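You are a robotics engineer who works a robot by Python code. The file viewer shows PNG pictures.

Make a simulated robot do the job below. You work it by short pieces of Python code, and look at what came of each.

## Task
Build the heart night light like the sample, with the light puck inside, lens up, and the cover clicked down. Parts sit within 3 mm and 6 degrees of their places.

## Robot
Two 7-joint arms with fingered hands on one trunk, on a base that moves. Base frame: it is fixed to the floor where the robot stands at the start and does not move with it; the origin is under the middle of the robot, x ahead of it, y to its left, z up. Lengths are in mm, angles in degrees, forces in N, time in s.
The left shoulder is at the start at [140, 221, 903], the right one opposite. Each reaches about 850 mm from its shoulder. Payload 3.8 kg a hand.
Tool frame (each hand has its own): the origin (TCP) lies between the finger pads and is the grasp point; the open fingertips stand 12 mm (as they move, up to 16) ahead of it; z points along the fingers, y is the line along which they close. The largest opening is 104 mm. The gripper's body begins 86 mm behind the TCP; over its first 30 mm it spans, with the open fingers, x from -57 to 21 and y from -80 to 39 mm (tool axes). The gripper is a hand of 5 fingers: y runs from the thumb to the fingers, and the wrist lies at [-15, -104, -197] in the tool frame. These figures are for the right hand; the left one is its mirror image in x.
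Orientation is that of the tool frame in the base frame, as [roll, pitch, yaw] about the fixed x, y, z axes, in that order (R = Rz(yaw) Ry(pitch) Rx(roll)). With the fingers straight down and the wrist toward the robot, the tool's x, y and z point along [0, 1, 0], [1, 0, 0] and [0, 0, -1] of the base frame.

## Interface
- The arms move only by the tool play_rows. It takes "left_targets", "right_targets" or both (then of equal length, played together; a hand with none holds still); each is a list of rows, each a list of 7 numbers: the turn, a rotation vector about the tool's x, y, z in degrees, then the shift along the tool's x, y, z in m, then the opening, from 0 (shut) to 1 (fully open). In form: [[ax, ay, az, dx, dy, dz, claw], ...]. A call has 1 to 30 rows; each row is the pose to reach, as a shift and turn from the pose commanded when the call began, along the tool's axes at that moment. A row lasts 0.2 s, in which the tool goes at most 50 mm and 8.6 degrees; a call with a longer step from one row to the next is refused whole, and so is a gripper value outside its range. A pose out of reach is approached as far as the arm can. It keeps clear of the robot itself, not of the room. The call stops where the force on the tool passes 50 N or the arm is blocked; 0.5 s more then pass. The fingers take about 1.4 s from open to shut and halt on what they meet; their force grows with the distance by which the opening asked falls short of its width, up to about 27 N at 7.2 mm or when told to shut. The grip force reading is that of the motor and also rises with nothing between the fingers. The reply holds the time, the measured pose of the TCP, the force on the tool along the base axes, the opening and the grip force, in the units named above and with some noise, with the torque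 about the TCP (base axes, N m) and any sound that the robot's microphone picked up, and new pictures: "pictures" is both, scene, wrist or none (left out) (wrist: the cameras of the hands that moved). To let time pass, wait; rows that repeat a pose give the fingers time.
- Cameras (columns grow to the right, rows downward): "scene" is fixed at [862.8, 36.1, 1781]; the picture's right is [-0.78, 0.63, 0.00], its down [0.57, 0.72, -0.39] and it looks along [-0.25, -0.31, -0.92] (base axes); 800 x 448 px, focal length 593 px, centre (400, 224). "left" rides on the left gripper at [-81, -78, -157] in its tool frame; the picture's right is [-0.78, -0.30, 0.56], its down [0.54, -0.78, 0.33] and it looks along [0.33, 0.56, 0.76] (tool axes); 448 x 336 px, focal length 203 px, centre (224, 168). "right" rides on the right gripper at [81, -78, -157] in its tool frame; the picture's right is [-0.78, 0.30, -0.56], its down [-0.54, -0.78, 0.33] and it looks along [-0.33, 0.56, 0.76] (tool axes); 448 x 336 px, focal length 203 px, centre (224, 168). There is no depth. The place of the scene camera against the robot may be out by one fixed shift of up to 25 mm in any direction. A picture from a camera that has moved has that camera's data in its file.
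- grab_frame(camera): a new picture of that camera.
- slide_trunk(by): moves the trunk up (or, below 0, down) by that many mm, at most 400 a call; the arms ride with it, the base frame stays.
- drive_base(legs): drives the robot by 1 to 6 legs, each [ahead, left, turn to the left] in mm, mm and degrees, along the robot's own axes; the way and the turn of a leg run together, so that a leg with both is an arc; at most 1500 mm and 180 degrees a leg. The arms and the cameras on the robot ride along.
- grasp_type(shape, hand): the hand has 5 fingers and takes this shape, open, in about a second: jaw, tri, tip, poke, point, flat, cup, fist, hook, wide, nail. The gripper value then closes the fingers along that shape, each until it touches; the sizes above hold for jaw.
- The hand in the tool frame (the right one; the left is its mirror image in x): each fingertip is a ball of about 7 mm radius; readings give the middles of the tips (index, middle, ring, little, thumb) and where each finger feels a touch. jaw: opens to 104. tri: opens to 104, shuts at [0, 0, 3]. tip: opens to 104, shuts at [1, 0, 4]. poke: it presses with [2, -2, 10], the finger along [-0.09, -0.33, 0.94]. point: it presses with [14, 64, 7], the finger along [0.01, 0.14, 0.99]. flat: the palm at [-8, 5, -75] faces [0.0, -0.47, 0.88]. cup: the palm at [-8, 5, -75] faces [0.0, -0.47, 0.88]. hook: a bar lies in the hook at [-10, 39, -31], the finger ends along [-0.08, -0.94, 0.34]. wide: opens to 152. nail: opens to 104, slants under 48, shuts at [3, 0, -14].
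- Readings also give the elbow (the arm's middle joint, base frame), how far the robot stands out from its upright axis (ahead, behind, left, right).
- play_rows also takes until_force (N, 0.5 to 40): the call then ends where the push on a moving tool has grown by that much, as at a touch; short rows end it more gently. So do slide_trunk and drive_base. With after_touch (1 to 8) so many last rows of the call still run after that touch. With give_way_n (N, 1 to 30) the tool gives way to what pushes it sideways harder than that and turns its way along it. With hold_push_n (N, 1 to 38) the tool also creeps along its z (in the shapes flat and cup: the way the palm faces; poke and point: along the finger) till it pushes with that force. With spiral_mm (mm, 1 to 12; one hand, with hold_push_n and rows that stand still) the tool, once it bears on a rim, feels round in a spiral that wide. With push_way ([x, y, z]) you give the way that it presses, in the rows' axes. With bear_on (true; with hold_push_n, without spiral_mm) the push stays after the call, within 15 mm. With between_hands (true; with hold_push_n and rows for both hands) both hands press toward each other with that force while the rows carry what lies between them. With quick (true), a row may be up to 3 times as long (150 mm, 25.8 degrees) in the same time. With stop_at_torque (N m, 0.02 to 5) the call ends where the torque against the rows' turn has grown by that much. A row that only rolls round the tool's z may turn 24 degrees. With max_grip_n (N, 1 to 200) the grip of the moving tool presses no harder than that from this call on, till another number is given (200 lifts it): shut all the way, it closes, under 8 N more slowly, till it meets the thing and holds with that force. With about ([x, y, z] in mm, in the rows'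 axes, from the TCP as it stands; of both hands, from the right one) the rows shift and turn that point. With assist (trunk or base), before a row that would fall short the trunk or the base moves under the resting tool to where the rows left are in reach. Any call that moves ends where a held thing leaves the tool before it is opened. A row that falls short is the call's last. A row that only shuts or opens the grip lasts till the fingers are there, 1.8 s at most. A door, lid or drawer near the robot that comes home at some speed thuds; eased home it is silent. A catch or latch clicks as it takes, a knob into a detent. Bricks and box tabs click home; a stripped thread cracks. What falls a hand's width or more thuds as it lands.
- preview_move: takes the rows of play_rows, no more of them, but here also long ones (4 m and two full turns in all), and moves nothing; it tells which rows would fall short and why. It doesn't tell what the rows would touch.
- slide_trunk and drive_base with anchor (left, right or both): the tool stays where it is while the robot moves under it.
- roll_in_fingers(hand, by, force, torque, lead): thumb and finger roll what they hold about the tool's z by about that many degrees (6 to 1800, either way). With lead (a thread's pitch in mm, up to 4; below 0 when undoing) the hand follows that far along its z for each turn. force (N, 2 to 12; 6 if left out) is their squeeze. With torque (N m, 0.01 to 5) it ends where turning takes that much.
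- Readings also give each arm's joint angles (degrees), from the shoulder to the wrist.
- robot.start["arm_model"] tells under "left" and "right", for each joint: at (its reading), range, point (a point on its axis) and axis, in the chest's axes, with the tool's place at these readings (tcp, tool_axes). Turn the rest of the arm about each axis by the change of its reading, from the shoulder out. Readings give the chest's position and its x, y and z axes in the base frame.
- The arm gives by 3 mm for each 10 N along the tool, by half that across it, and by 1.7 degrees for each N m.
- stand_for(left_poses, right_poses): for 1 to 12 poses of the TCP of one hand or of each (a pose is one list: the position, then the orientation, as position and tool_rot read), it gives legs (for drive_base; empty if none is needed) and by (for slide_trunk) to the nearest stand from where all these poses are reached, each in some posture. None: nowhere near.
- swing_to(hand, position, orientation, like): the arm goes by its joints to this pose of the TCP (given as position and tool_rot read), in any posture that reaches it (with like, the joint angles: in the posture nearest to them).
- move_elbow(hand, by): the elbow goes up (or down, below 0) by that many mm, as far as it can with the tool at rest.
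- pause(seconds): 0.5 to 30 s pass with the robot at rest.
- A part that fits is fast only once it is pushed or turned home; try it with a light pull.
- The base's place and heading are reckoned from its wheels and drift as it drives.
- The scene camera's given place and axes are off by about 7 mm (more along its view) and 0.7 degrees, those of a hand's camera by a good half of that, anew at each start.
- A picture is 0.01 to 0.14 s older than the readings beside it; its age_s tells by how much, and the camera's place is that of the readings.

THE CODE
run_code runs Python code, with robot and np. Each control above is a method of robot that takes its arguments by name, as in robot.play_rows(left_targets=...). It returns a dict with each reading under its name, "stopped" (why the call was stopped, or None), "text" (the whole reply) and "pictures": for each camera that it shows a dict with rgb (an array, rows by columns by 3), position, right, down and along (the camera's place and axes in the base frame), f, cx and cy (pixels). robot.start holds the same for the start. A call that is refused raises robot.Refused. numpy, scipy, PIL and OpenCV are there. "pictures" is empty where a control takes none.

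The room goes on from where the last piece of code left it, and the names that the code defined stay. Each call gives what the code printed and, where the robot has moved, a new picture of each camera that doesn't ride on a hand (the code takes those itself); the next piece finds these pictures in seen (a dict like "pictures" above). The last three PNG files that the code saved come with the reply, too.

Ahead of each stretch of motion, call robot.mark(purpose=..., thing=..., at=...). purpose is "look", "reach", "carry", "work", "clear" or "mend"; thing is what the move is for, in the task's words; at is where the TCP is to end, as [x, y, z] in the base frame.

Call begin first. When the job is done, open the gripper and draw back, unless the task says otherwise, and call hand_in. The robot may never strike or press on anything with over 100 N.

Request:
begin()

```text
The code runs in /workdir/runs/start0.
t: 0.0
left_position: [459.4, 59.7, 1047.0]
left_tool_rot: [180.0, 0.0, 90.2]
left_contact_force: [-0.1, 0.4, -0.5]
left_wrist_torque: [-0.03, 0.0, 0.01]
left_width: 103.8
left_grasp_force: 0.0
left_shape: jaw
left_fingertips: [[-6.1, 57.8, 3.2], [10.9, 58.6, 4.7], [27.4, 60.1, 0.3], [43.2, 57.0, -19.0], [0.1, -59.5, 2.0]]
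left_joint angles: [152.2, 31.0, -63.4, 104.1, 94.5, -115.2, 73.6]
left_elbow: [349.6, 350.5, 1065.0]
right_position: [479.6, -353.6, 1125.7]
right_tool_rot: [-180.0, 0.0, 89.9]
right_contact_force: [0.0, -0.1, -0.6]
right_wrist_torque: [0.0, 0.02, -0.03]
right_width: 103.8
right_grasp_force: 0.2
right_shape: jaw
right_fingertips: [[6.5, 57.8, 2.8], [-10.9, 59.8, 3.6], [-28.4, 58.5, -0.3], [-43.3, 56.5, -18.8], [-0.2, -58.8, 2.5]]
right_joint angles: [30.6, 126.5, 43.0, 83.0, 119.0, -96.1, 17.8]
right_elbow: [151.7, -441.7, 1094.4]
trunk travel left (down, up): [-25.0, 431.0]
robot x, y, heading: [2.3, 0.2, -0.1]
stands out: [556.0, 362.0, 422.0, 518.0]
chest position: [104.7, -0.6, 922.1]
chest axes: [[0.8861, 0.0, -0.4635], [0.0, 1.0, 0.0001], [0.4635, 0.0, 0.8861]]
at 0 s; pictures: scene
```

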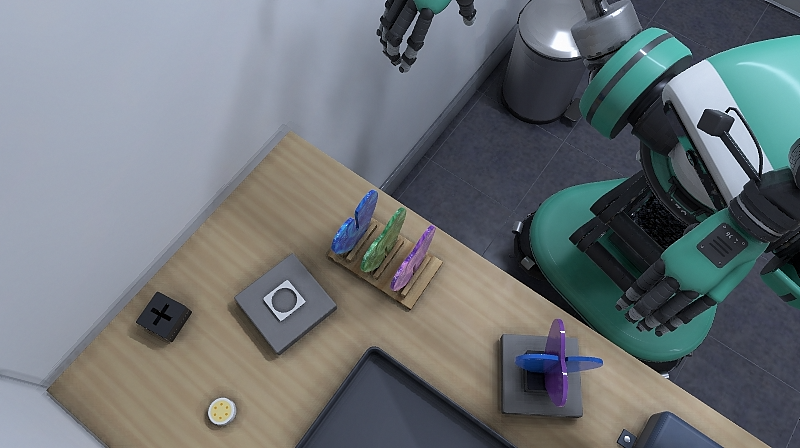

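```python
from PIL import Image
import json
print(robot.start.keys())
for k,v in robot.start.items():
    if k not in('pictures','text'): print(k,v)
P={}
for c in ['scene','left','right']:
    r=robot.grab_frame(camera=c)
    p=r['pictures'][c]; P[c]=p
    print(c,{k:v for k,v in p.items() if k!='rgb'})
im=Image.fromarray(P['scene']['rgb'])
im.crop((100,160,460,448)).resize((1440,1152),Image.LANCZOS).save('a.png')
im.crop((470,290,650,448)).resize((1260,1106),Image.LANCZOS).save('b.png')
Image.fromarray(np.hstack([P['left']['rgb'],P['right']['rgb']])).resize((1792,672),Image.LANCZOS).save('c.png')
```

```text
dict_keys(['stopped', 'text', 't', 'left_position', 'left_tool_rot', 'left_contact_force', 'left_wrist_torque', 'left_width', 'left_grasp_force', 'left_shape', 'left_fingertips', 'left_joint angles', 'left_elbow', 'right_position', 'right_tool_rot', 'right_contact_force', 'right_wrist_torque', 'right_width', 'right_grasp_force', 'right_shape', 'right_fingertips', 'right_joint angles', 'right_elbow', 'trunk travel left (down, up)', 'robot x, y, heading', 'stands out', 'chest position', 'chest axes', 'pictures', 'arm_model'])
stopped None
t 0.0
left_position [459.4, 59.7, 1047.0]
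left_tool_rot [180.0, 0.0, 90.2]
left_contact_force [-0.1, 0.4, -0.5]
left_wrist_torque [-0.03, 0.0, 0.01]
left_width 103.8
left_grasp_force 0.0
left_shape jaw
left_fingertips [[-6.1, 57.8, 3.2], [10.9, 58.6, 4.7], [27.4, 60.1, 0.3], [43.2, 57.0, -19.0], [0.1, -59.5, 2.0]]
left_joint angles [152.2, 31.0, -63.4, 104.1, 94.5, -115.2, 73.6]
left_elbow [349.6, 350.5, 1065.0]
right_position [479.6, -353.6, 1125.7]
right_tool_rot [-180.0, 0.0, 89.9]
right_contact_force [0.0, -0.1, -0.6]
right_wrist_torque [0.0, 0.02, -0.03]
right_width 103.8
right_grasp_force 0.2
right_shape jaw
right_fingertips [[6.5, 57.8, 2.8], [-10.9, 59.8, 3.6], [-28.4, 58.5, -0.3], [-43.3, 56.5, -18.8], [-0.2, -58.8, 2.5]]
right_joint angles [30.6, 126.5, 43.0, 83.0, 119.0, -96.1, 17.8]
right_elbow [151.7, -441.7, 1094.4]
trunk travel left (down, up) [-25.0, 431.0]
robot x, y, heading [2.3, 0.2, -0.1]
stands out [556.0, 362.0, 422.0, 518.0]
chest position [104.7, -0.6, 922.1]
chest axes [[0.8861, 0.0, -0.4635], [0.0, 1.0, 0.0001], [0.4635, 0.0, 0.8861]]
arm_model {'left': {'at': [152.21, 31.05, -63.37, 104.1, 94.46, -115.17, 73.6], 'range': [[-66.0, 170.0], [-23.0, 147.0], [-147.0, 147.0], [2.0, 144.0], [-164.0, 164.0], [-115.0, 115.0], [-172.0, 172.0]], 'point': [[39.6, 152.1, 0.1], [39.6, 221.2, 0.1], [74.5, 266.3, 66.5], [150.8, 349.1, 239.7], [132.2, 267.3, 309.3], [71.2, 73.6, 401.5], [120.9, 73.6, 377.9]], 'axis': [[0.0, -1.0, 0.0001], [-0.8848, 0.0, 0.4659], [-0.3992, -0.5158, -0.758], [0.8987, -0.384, -0.212], [0.2735, 0.8684, -0.4136], [-0.4117, -0.2829, -0.8663], [-0.9031, -0.0008, 0.4295]], 'slides': [False, False, False, False, False, False, False], 'tcp': [255.1, 58.7, 275.0], 'tool_axes': [[-0.001, 1.0, -0.0002], [0.8865, 0.001, 0.4628], [0.4628, 0.0003, -0.8865]]}, 'right': {'at': [30.58,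 126.46, 43.03, 82.98, 119.04, -96.09, 17.84], 'range': [[-66.0, 170.0], [-23.0, 147.0], [-147.0, 147.0], [2.0, 144.0], [-164.0, 164.0], [-115.0, 115.0], [-172.0, 172.0]], 'point': [[39.6, -152.0, 0.1], [39.6, -221.0, 0.1], [13.1, -291.5, 44.9], [-38.4, -443.9, 174.5], [-16.0, -437.1, 281.0], [53.1, -369.2, 481.9], [102.8, -369.3, 458.3]], 'axis': [[0.0, -1.0, 0.0001], [-0.8607, 0.0, -0.5091], [-0.3025, -0.8043, 0.5115], [-0.8867, 0.4344, 0.1586], [0.3101, 0.3041, 0.9007], [0.1304, -0.9521, 0.2766], [0.9035, -0.0008, -0.4286]], 'slides': [False, False, False, False, False, False, False], 'tcp': [237.1, -354.4, 355.5], 'tool_axes': [[0.001, 1.0, 0.0002], [0.8861, -0.001, 0.4636], [0.4636, -0.0002, -0.8861]]}}
scene {'position': array([ 862.8,   36.1, 1781. ]), 'right': array([-0.7805,  0.6252,  0.    ]), 'down': array([ 0.575 ,  0.7178, -0.3925]), 'along': array([-0.2454, -0.3063, -0.9197]), 'f': 592.8, 'cx': 400.0, 'cy': 224.0, 'age_s': 0.088}
left {'position': array([ 379.1,  -22.7, 1203.8]), 'right': array([-0.297 , -0.775 , -0.5577]), 'down': array([-0.7762,  0.5362, -0.3317]), 'along': array([ 0.5561,  0.3345, -0.7608]), 'f': 203.4, 'cx': 224.0, 'cy': 168.0, 'age_s': 0.065}
right {'position': array([ 402.2, -272.5, 1282.5]), 'right': array([ 0.2945, -0.7765,  0.557 ]), 'down': array([-0.7779, -0.5334, -0.3323]), 'along': array([ 0.5551, -0.3354, -0.7611]), 'f': 203.4, 'cx': 224.0, 'cy': 168.0, 'age_s': 0.066}
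at 0 s; pictures: a.png, b.png, c.png
```

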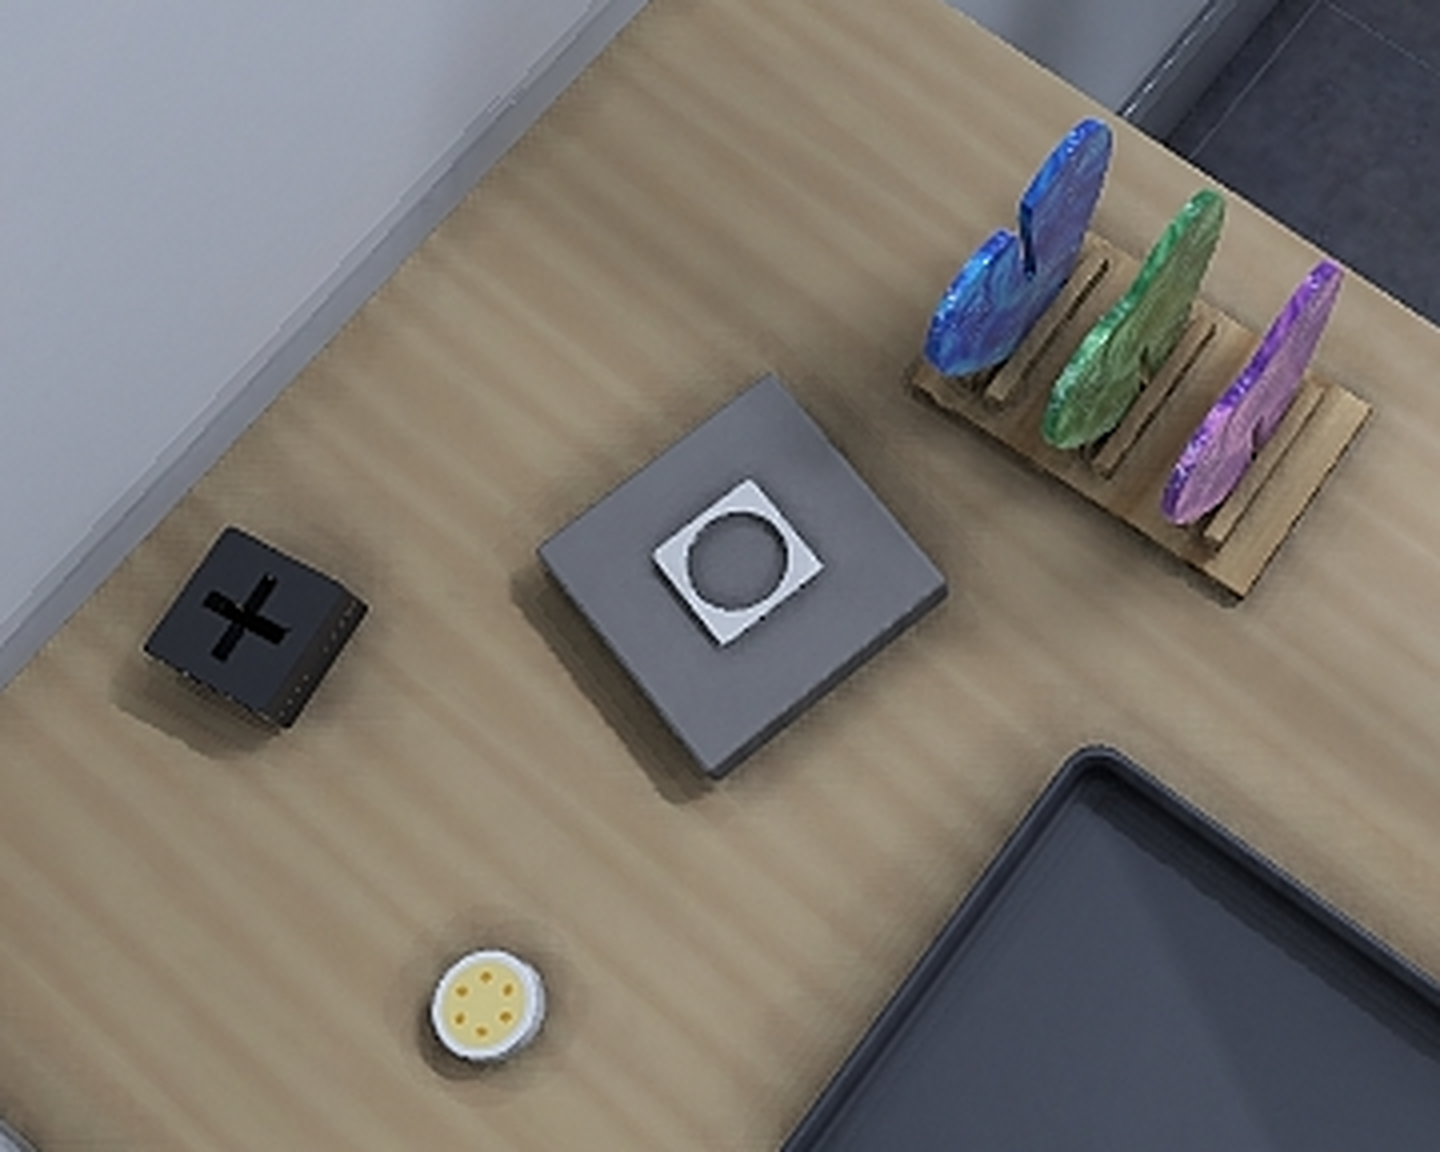

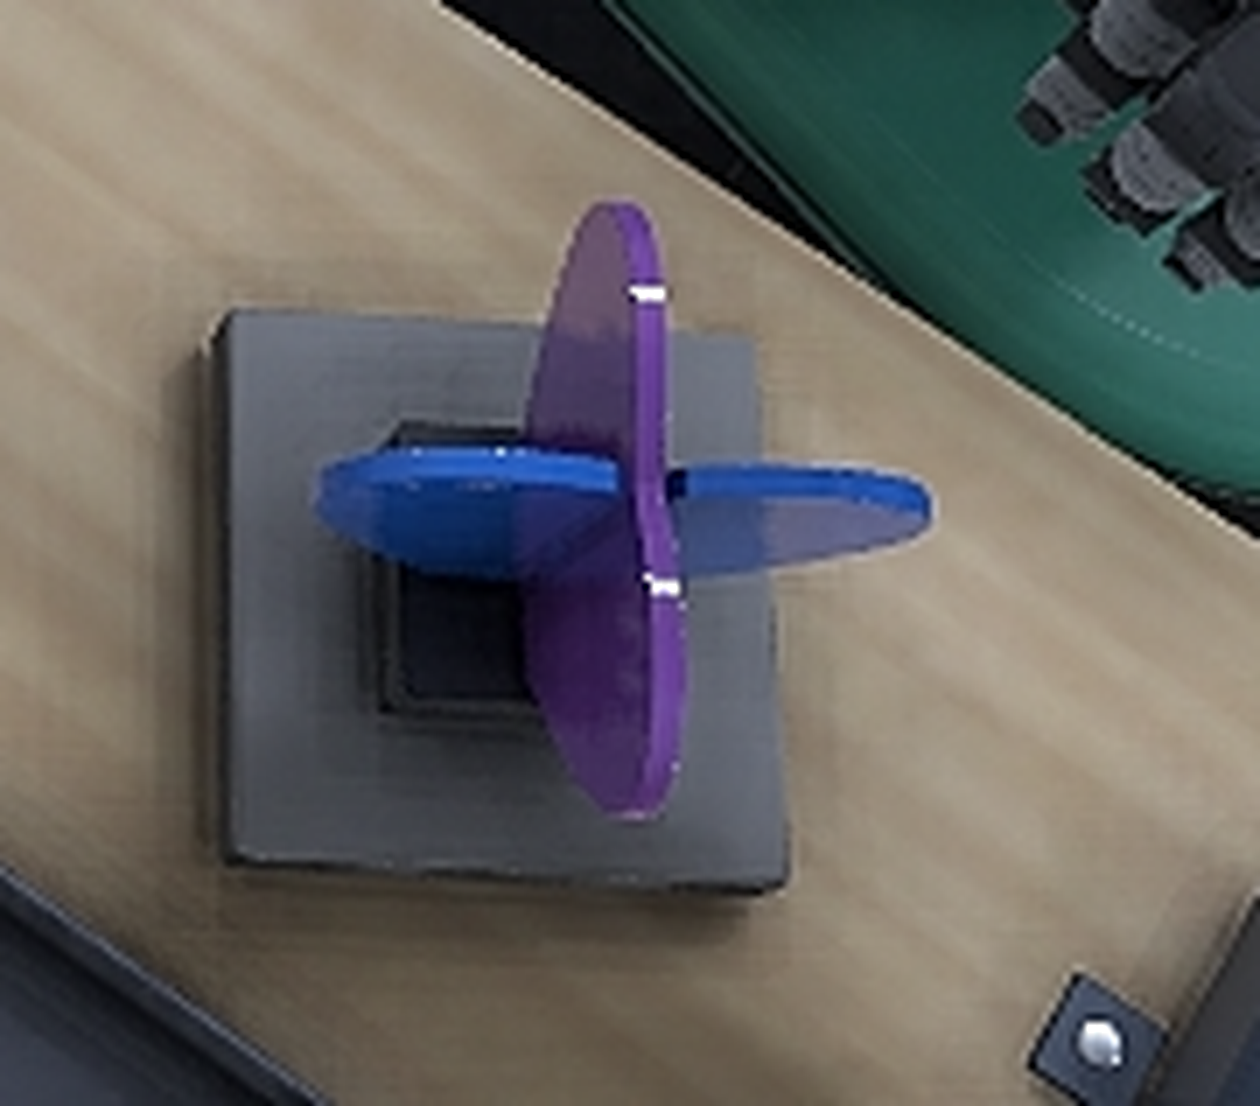

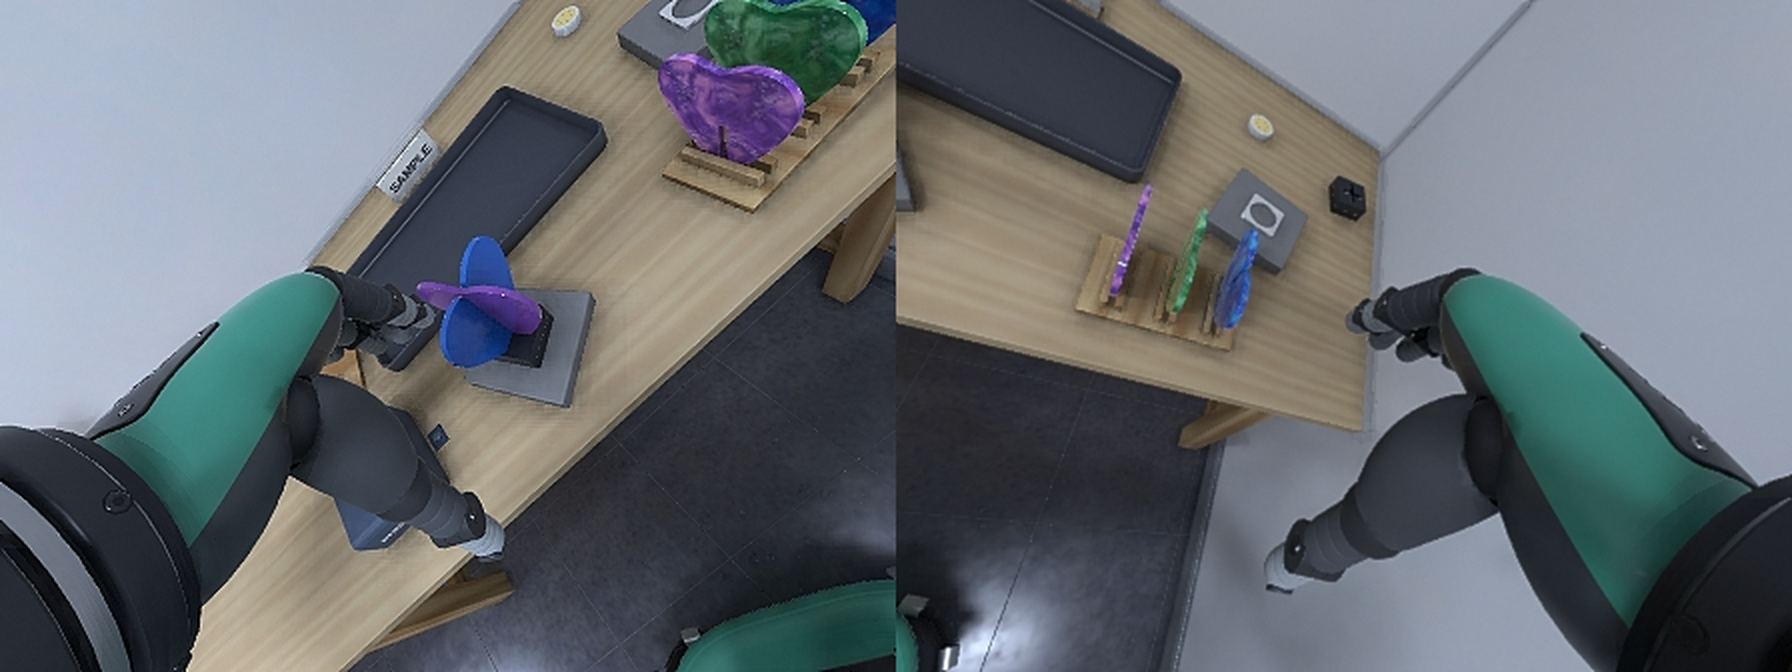

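```python
import cv2
from scipy.spatial.transform import Rotation as Rot
def avg(c,n=6):
    ps=[robot.grab_frame(camera=c)['pictures'][c] for _ in range(n)]
    p=dict(ps[-1]); p['rgb']=np.mean([q['rgb'].astype(float) for q in ps],0).round().astype(np.uint8)
    for k in ['position','right','down','along']: p[k]=np.mean([q[k] for q in ps],0)
    return p
def ray(p,u,v):
    d=p['along']+p['right']*(u-p['cx'])/p['f']+p['down']*(v-p['cy'])/p['f']
    return d/np.linalg.norm(d)
def onz(p,u,v,z):
    d=ray(p,u,v); return p['position']+d*(z-p['position'][2])/d[2]
def proj(p,X):
    X=np.asarray(X,float)-p['position']
    z=X@p['along']
    return np.stack([p['cx']+p['f']*(X@p['right'])/z,p['cy']+p['f']*(X@p['down'])/z],-1)
def tri(obs):
    A=np.zeros((3,3));b=np.zeros(3)
    for p,u,v in obs:
        d=ray(p,u,v);M=np.eye(3)-np.outer(d,d);A+=M;b+=M@p['position']
    X=np.linalg.solve(A,b)
    return X,[np.round(proj(p,X)-[u,v],1) for p,u,v in obs]
from PIL import ImageDraw
def zoom(p,box,s,name,pts=None,lines=None,grid=10,gamma=1.0):
    x0,y0,x1,y1=box
    a=p['rgb']
    if gamma!=1: a=(255*(a/255.)**gamma).astype(np.uint8)
    im=Image.fromarray(a).crop(box).resize(((x1-x0)*s,(y1-y0)*s),Image.BICUBIC)
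    d=ImageDraw.Draw(im)
    if grid:
        for x in range((x0//grid+1)*grid,x1,grid):
            d.line([((x-x0)*s,0),((x-x0)*s,8)],fill='red'); d.text(((x-x0)*s+2,8),str(x),fill='red')
        for y in range((y0//grid+1)*grid,y1,grid):
            d.line([(0,(y-y0)*s),(8,(y-y0)*s)],fill='red'); d.text((10,(y-y0)*s-4),str(y),fill='red')
    if pts is not None:
        for q in pts:
            u,v=proj(p,q); u=(u-x0)*s; v=(v-y0)*s
            d.ellipse([u-2,v-2,u+2,v+2],fill='red')
    if lines is not None:
        for L in lines:
            uv=(proj(p,np.array(L))-[x0,y0])*s
            d.line([tuple(q) for q in uv],fill='yellow')
    if name: im.save(name)
    return im
np.set_printoptions(precision=2,suppress=True)
S0=avg('scene');L0=avg('left');R0=avg('right')
zoom(L0,(190,100,310,220),9,'a.png',gamma=0.7)
zoom(L0,(270,0,448,120),8,'b.png')
zoom(R0,(80,45,250,185),8,'c.png')
```

```text
at 0 s; pictures: a.png, b.png, c.png
```

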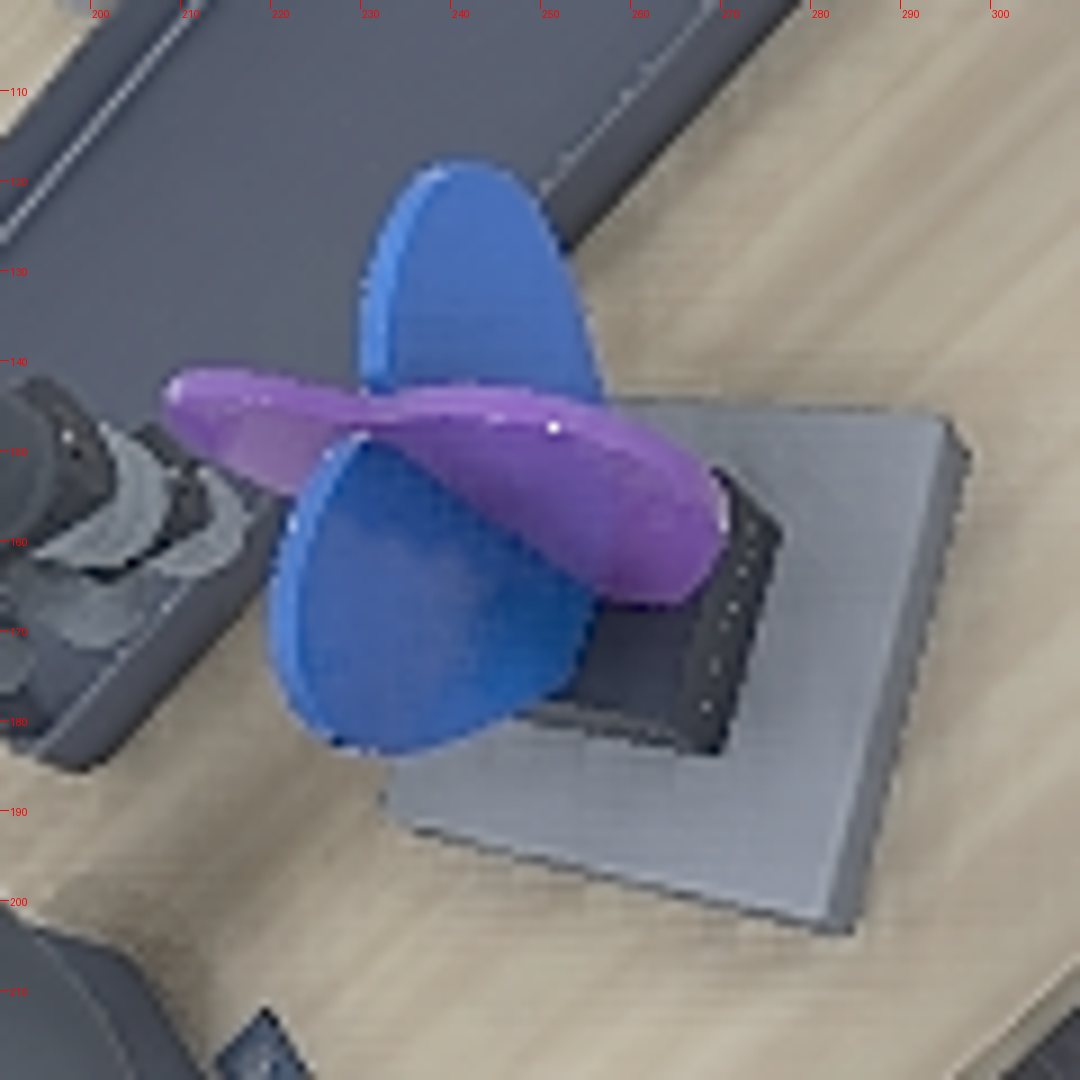

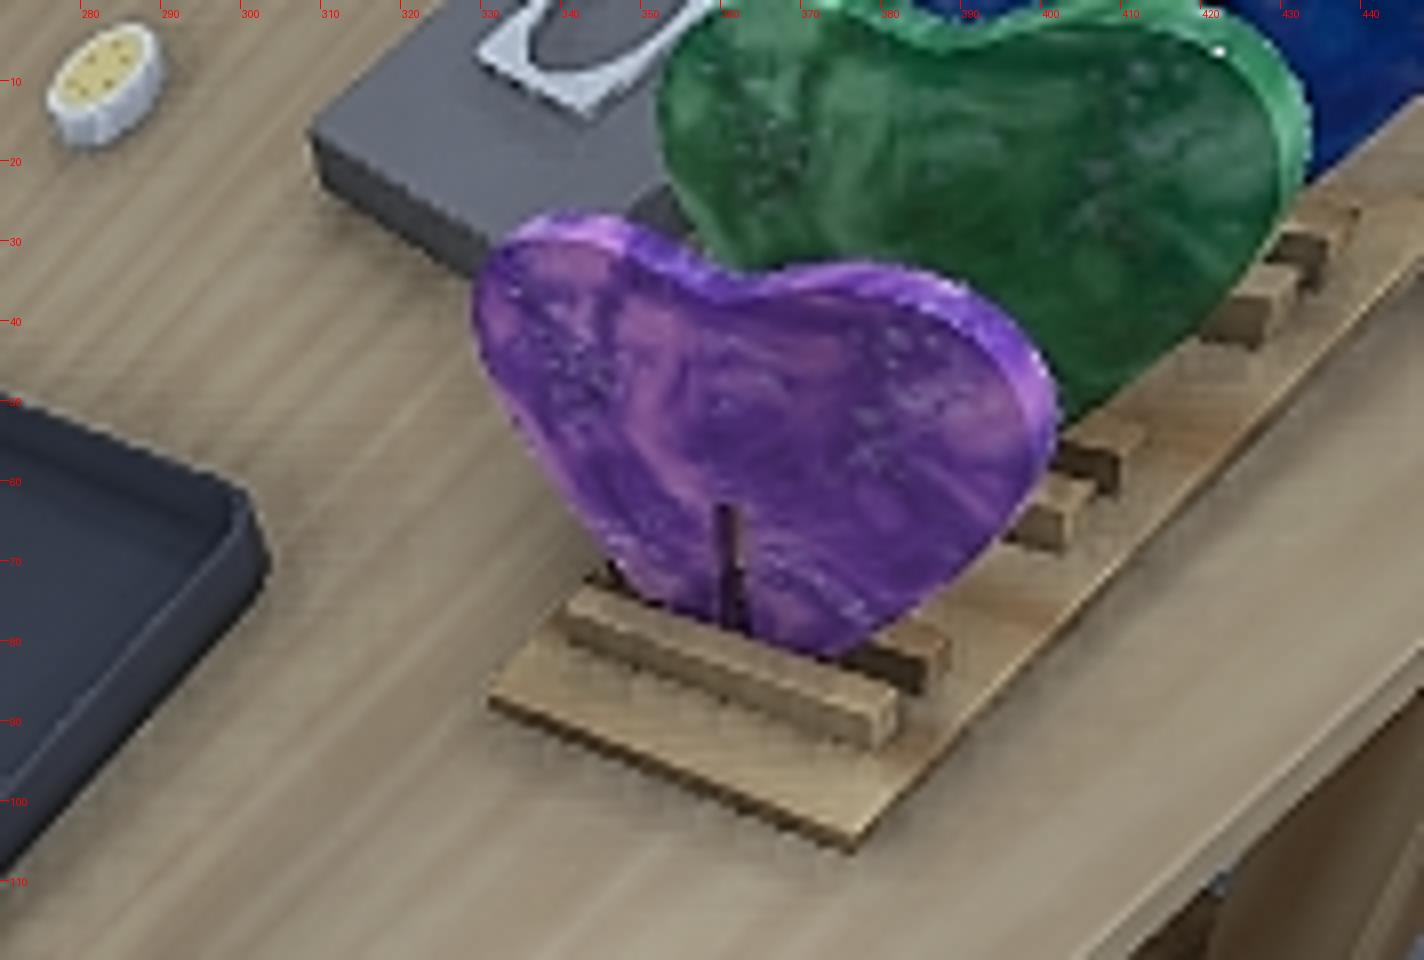

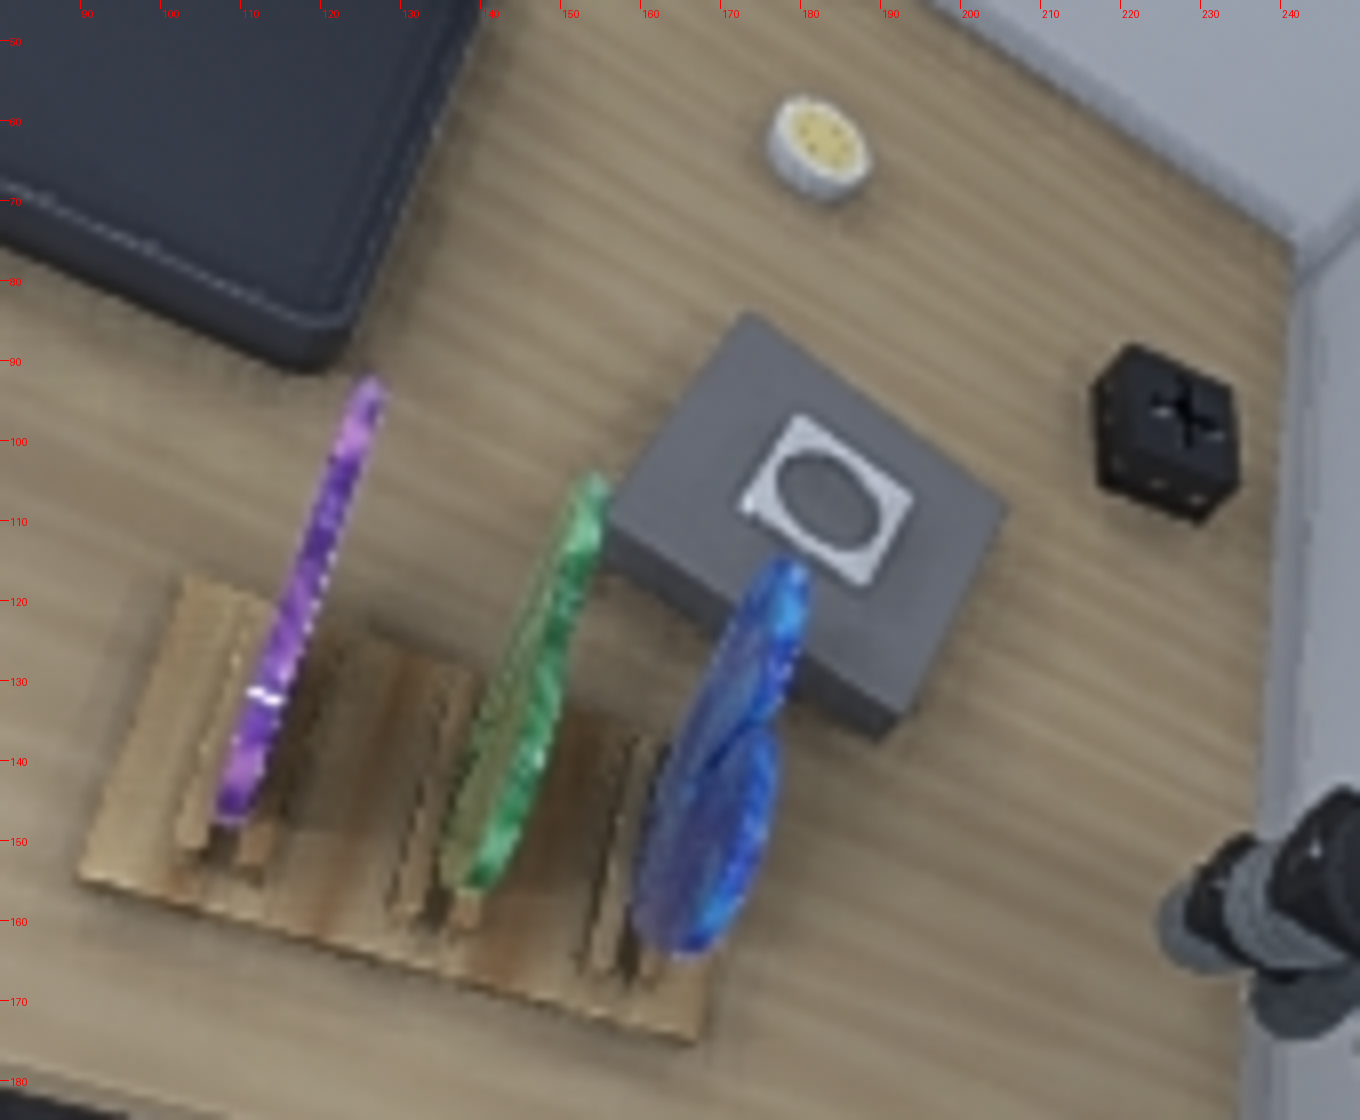

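```python
zoom(S0,(225,245,345,365),10,'a.png')
zoom(S0,(125,280,245,440),8,'b.png',gamma=0.6)
zoom(S0,(320,180,450,320),9,'c.png')
```

```text
at 0 s; pictures: a.png, b.png, c.png
```

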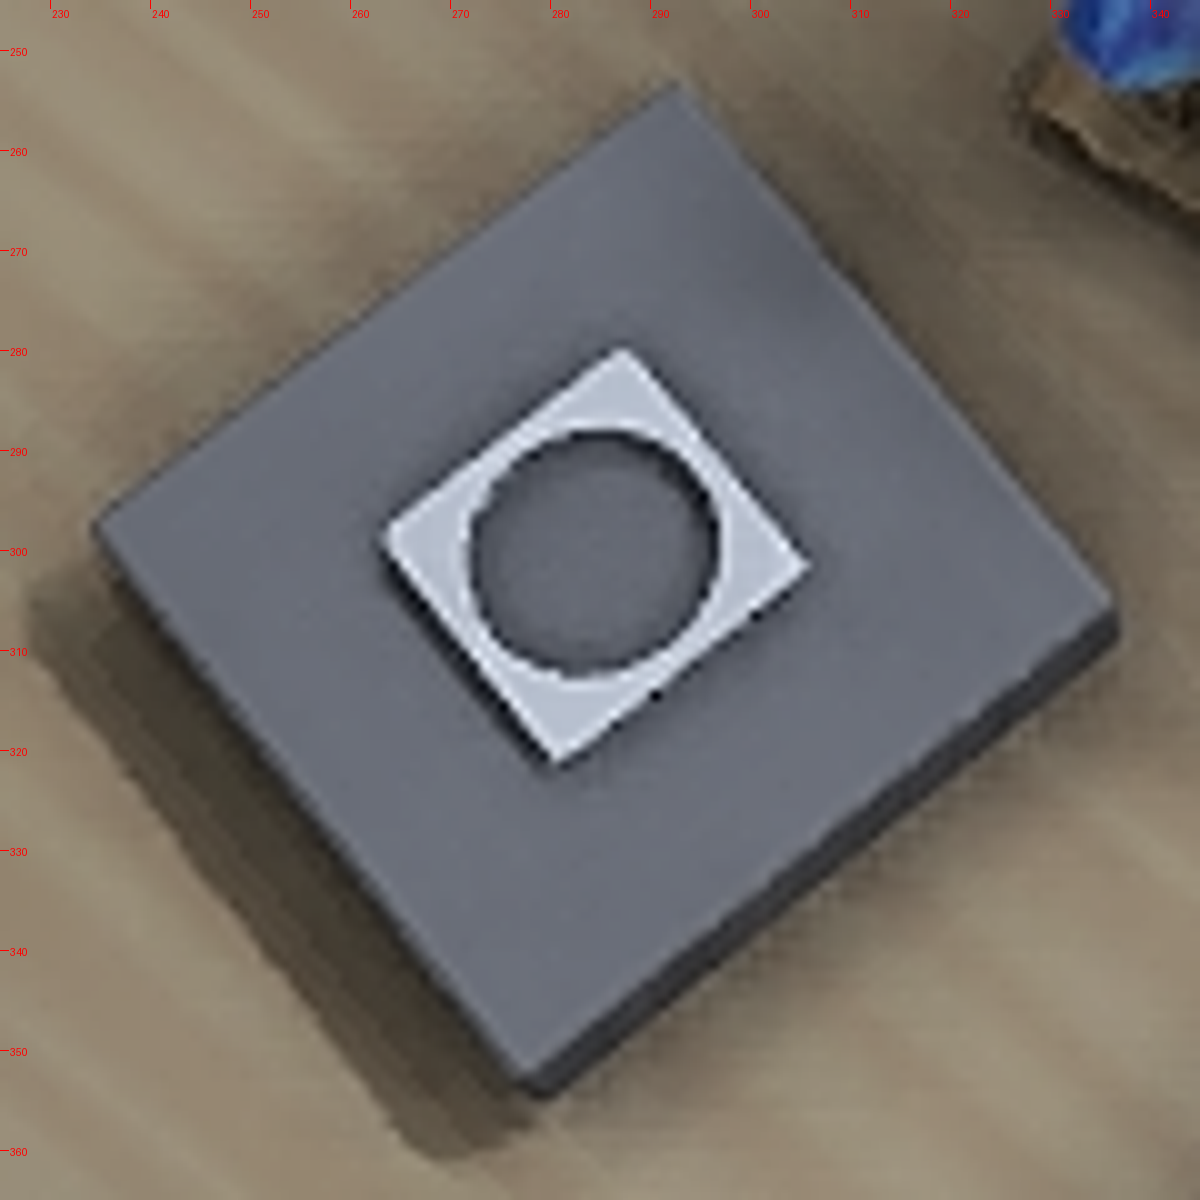

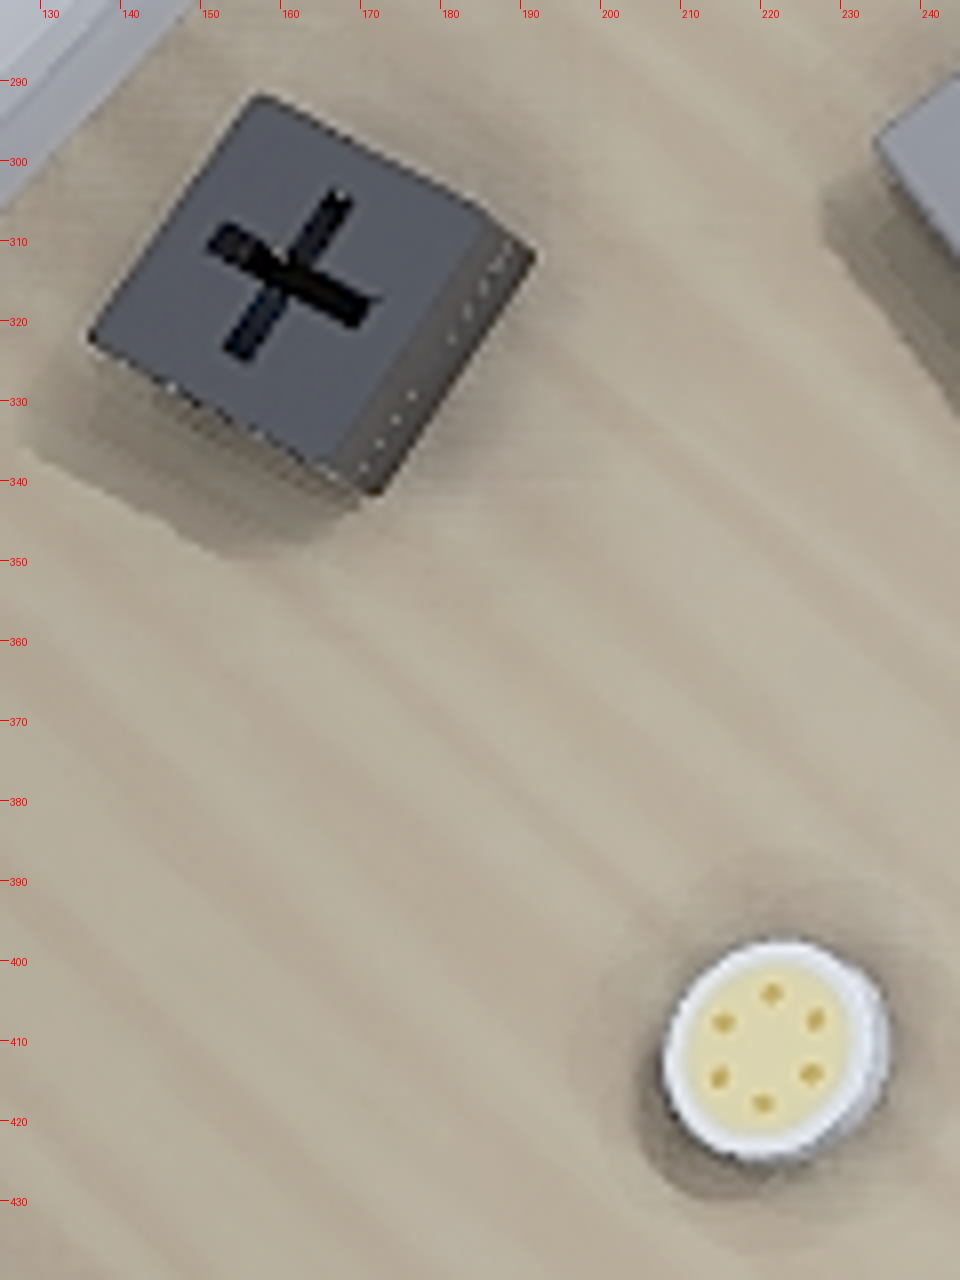

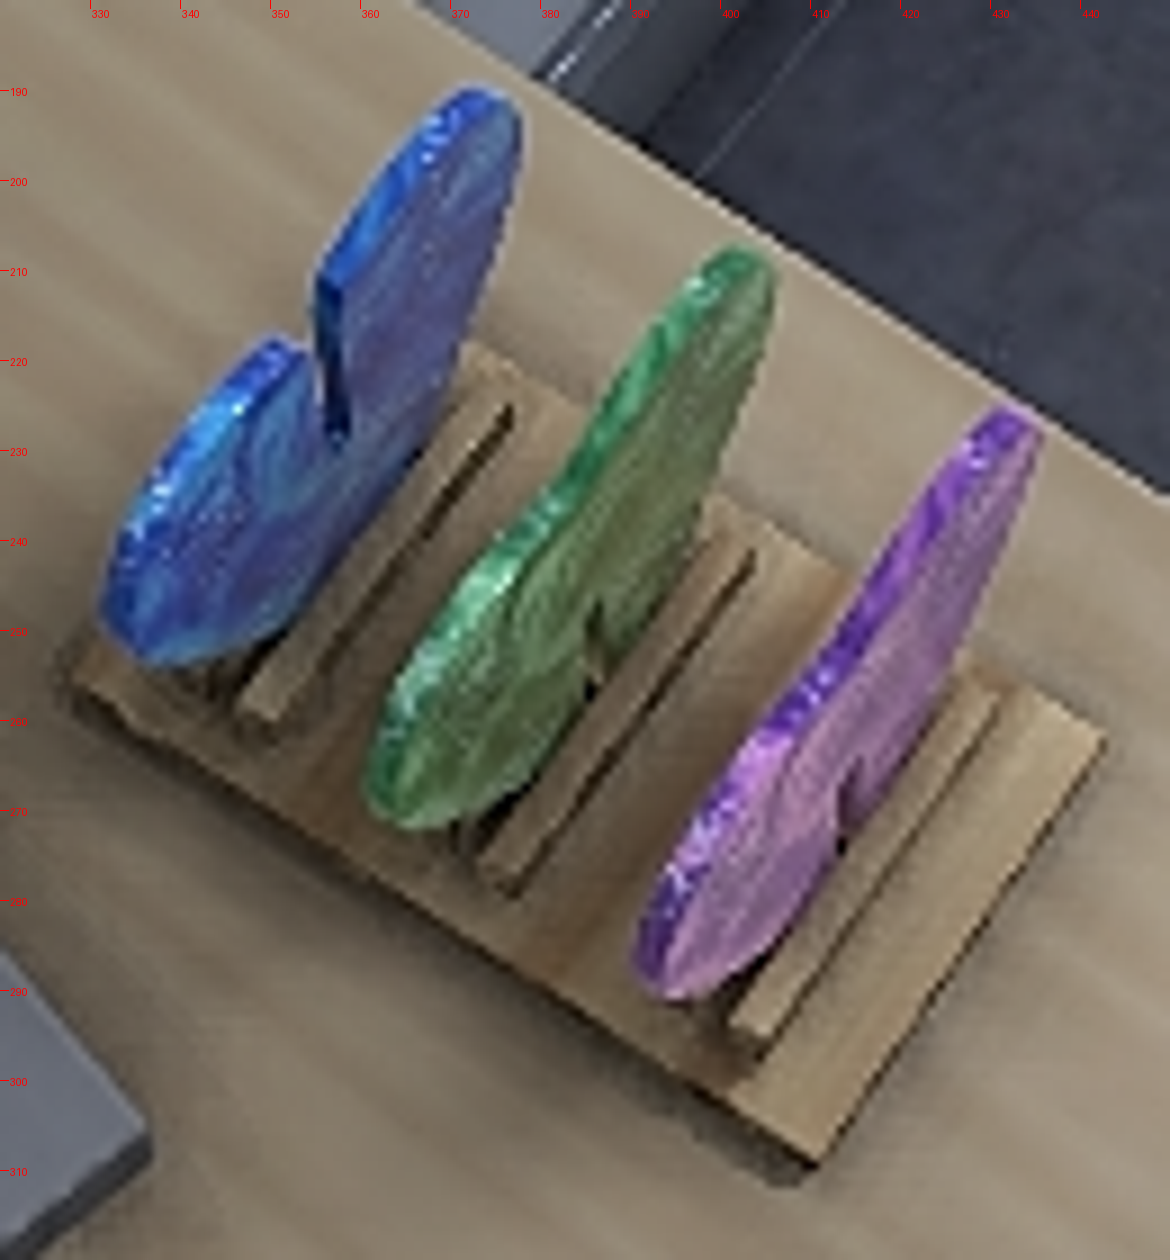

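```python
O={
'A':[(S0,292.8,253.2),(R0,192.1,134)],
'B':[(S0,336.5,305.3),(R0,155,110)],
'C':[(S0,277.5,352.5),(R0,173.5,83.8),(L0,308.5,16.9)],
'D':[(S0,234,297.6),(R0,206,108.5)],
'a':[(S0,287.3,279.5),(R0,188.1,118.5)],
'b':[(S0,306.2,301.5),(R0,172.3,108.5),(L0,343.5,14.4)],
'c':[(S0,280.5,321.5),(R0,180,96.6),(L0,329.4,6.9)],
'd':[(S0,263,298.7),(R0,194.4,106.9)],
'puck':[(S0,220.7,411.0),(R0,182.75,62.6),(L0,282.9,9)],
'cov':[(S0,161,314.4),(R0,228.4,96.9)],
'rnl':[(S0,443,262),(R0,89.75,154),(L0,376.6,105.6)],
'rfl':[(S0,410.6,309.4),(R0,103.1,116.9),(L0,331,87.1)],
}
for k,o in O.items():
    print(k,*tri(o))
    if len(o)==3: print('     hands only',*tri(o[1:]))
```

```text
A [ 783.11 -352.34  814.21] [array([3. , 2.4]), array([2.3, 0.4])]
B [ 778.29 -232.82  810.99] [array([2.6, 1.6]), array([2. , 0.4])]
C [ 901.02 -226.58  815.3 ] [array([2.6, 2.8]), array([ 1.4, -0.6]), array([ 1.8, -0.4])]
     hands only [ 899.53 -223.36  815.39] [array([ 0.3, -1.1]), array([1. , 0.8])]
D [ 906.1  -351.03  810.76] [array([2.5, 2.2]), array([1.7, 0.4])]
a [ 817.91 -318.46  818.59] [array([2.6, 2. ]), array([1.9, 0.4])]
b [ 815.67 -265.    820.89] [array([2.8, 2.8]), array([ 2. , -1.1]), array([2.5, 0.2])]
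     hands only [ 811.35 -260.76  823.66] [array([ 0.5, -1.6]), array([1.7, 1.2])]
c [ 868.35 -263.45  822.22] [array([2.7, 2.8]), array([ 1.7, -0.6]), array([ 1.9, -0.3])]
     hands only [ 864.75 -259.59  824.04] [array([ 0.3, -1.1]), array([1.1, 0.8])]
d [ 868.86 -315.74  821.02] [array([2.3, 1.8]), array([1.6, 0.4])]
puck [1021.68 -209.19  805.09] [array([3.2, 2.4]), array([ 1.9, -0.5]), array([1. , 0.4])]
     hands only [1009.24 -205.13  812.21] [array([ 0.3, -1.1]), array([0.9, 0.7])]
cov [1015.75 -398.96  819.38] [array([2.3, 2.2]), array([1.4, 0.3])]
rnl [ 587.69 -180.52  802.06] [array([2.5, 2.4]), array([ 2.1, -1.7]), array([ 4.2, -0.1])]
     hands only [ 588.19 -177.57  799.47] [array([ 0.8, -2.1]), array([2.3, 1.6])]
rfl [ 683.72 -150.38  801.14] [array([3.1, 2. ]), array([ 2.6, -1.3]), array([2.5, 0.4])]
     hands only [ 680.12 -147.26  804.54] [array([ 0.6, -2. ]), array([1.8, 1.3])]
at 0 s; pictures: none, as the robot has not moved
```

```python
def ortho(p,z,xr,yr,s=1.0,name=None,step=100,gamma=1):
    xs=np.arange(xr[1],xr[0],-1/s); ys=np.arange(yr[1],yr[0],-1/s)
    X,Y=np.meshgrid(xs,ys,indexing='ij')
    W=np.stack([X,Y,np.full_like(X,z)],-1)
    uv=proj(p,W)-0.5
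    a=cv2.remap(p['rgb'],uv[...,0].astype(np.float32),uv[...,1].astype(np.float32),cv2.INTER_CUBIC)
    if gamma!=1: a=(255*(a/255.)**gamma).astype(np.uint8)
    im=Image.fromarray(a);d=ImageDraw.Draw(im)
    if step:
      for x in range(int(np.ceil(xr[0]/step))*step,int(xr[1]),step):
        r=(xr[1]-x)*s; d.line([(0,r),(12,r)],fill='red'); d.text((14,r-4),str(x),fill='red')
        for y in range(int(np.ceil(yr[0]/step))*step,int(yr[1]),step):
            c=(yr[1]-y)*s; d.line([(c-2,r),(c+2,r)],fill='red'); d.line([(c,r-2),(c,r+2)],fill='red')
      for y in range(int(np.ceil(yr[0]/step))*step,int(yr[1]),step):
        c=(yr[1]-y)*s; d.line([(c,0),(c,12)],fill='red'); d.text((c+2,12),str(y),fill='red')
    if name: im.save(name)
    return im
ortho(S0,795,(200,1300),(-800,500),1,'a.png')
ortho(R0,795,(200,1300),(-800,500),1,'b.png')
print(onz(S0,289,131,795),onz(S0,49,391,795),onz(S0,790,448,795))
print('robot base front', [onz(S0,*q,150) for q in [(533,240),(560,290),(640,355)]])
```

```text
[ 645.11 -579.75  795.  ] [1225.25 -417.79  795.  ] [362.78 383.46 795.  ]
robot base front [array([ 152.76, -221.02,  150.  ]), array([199.09, -61.48, 150.  ]), array([158.95, 206.97, 150.  ])]
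at 0 s; pictures: a.png, b.png
```

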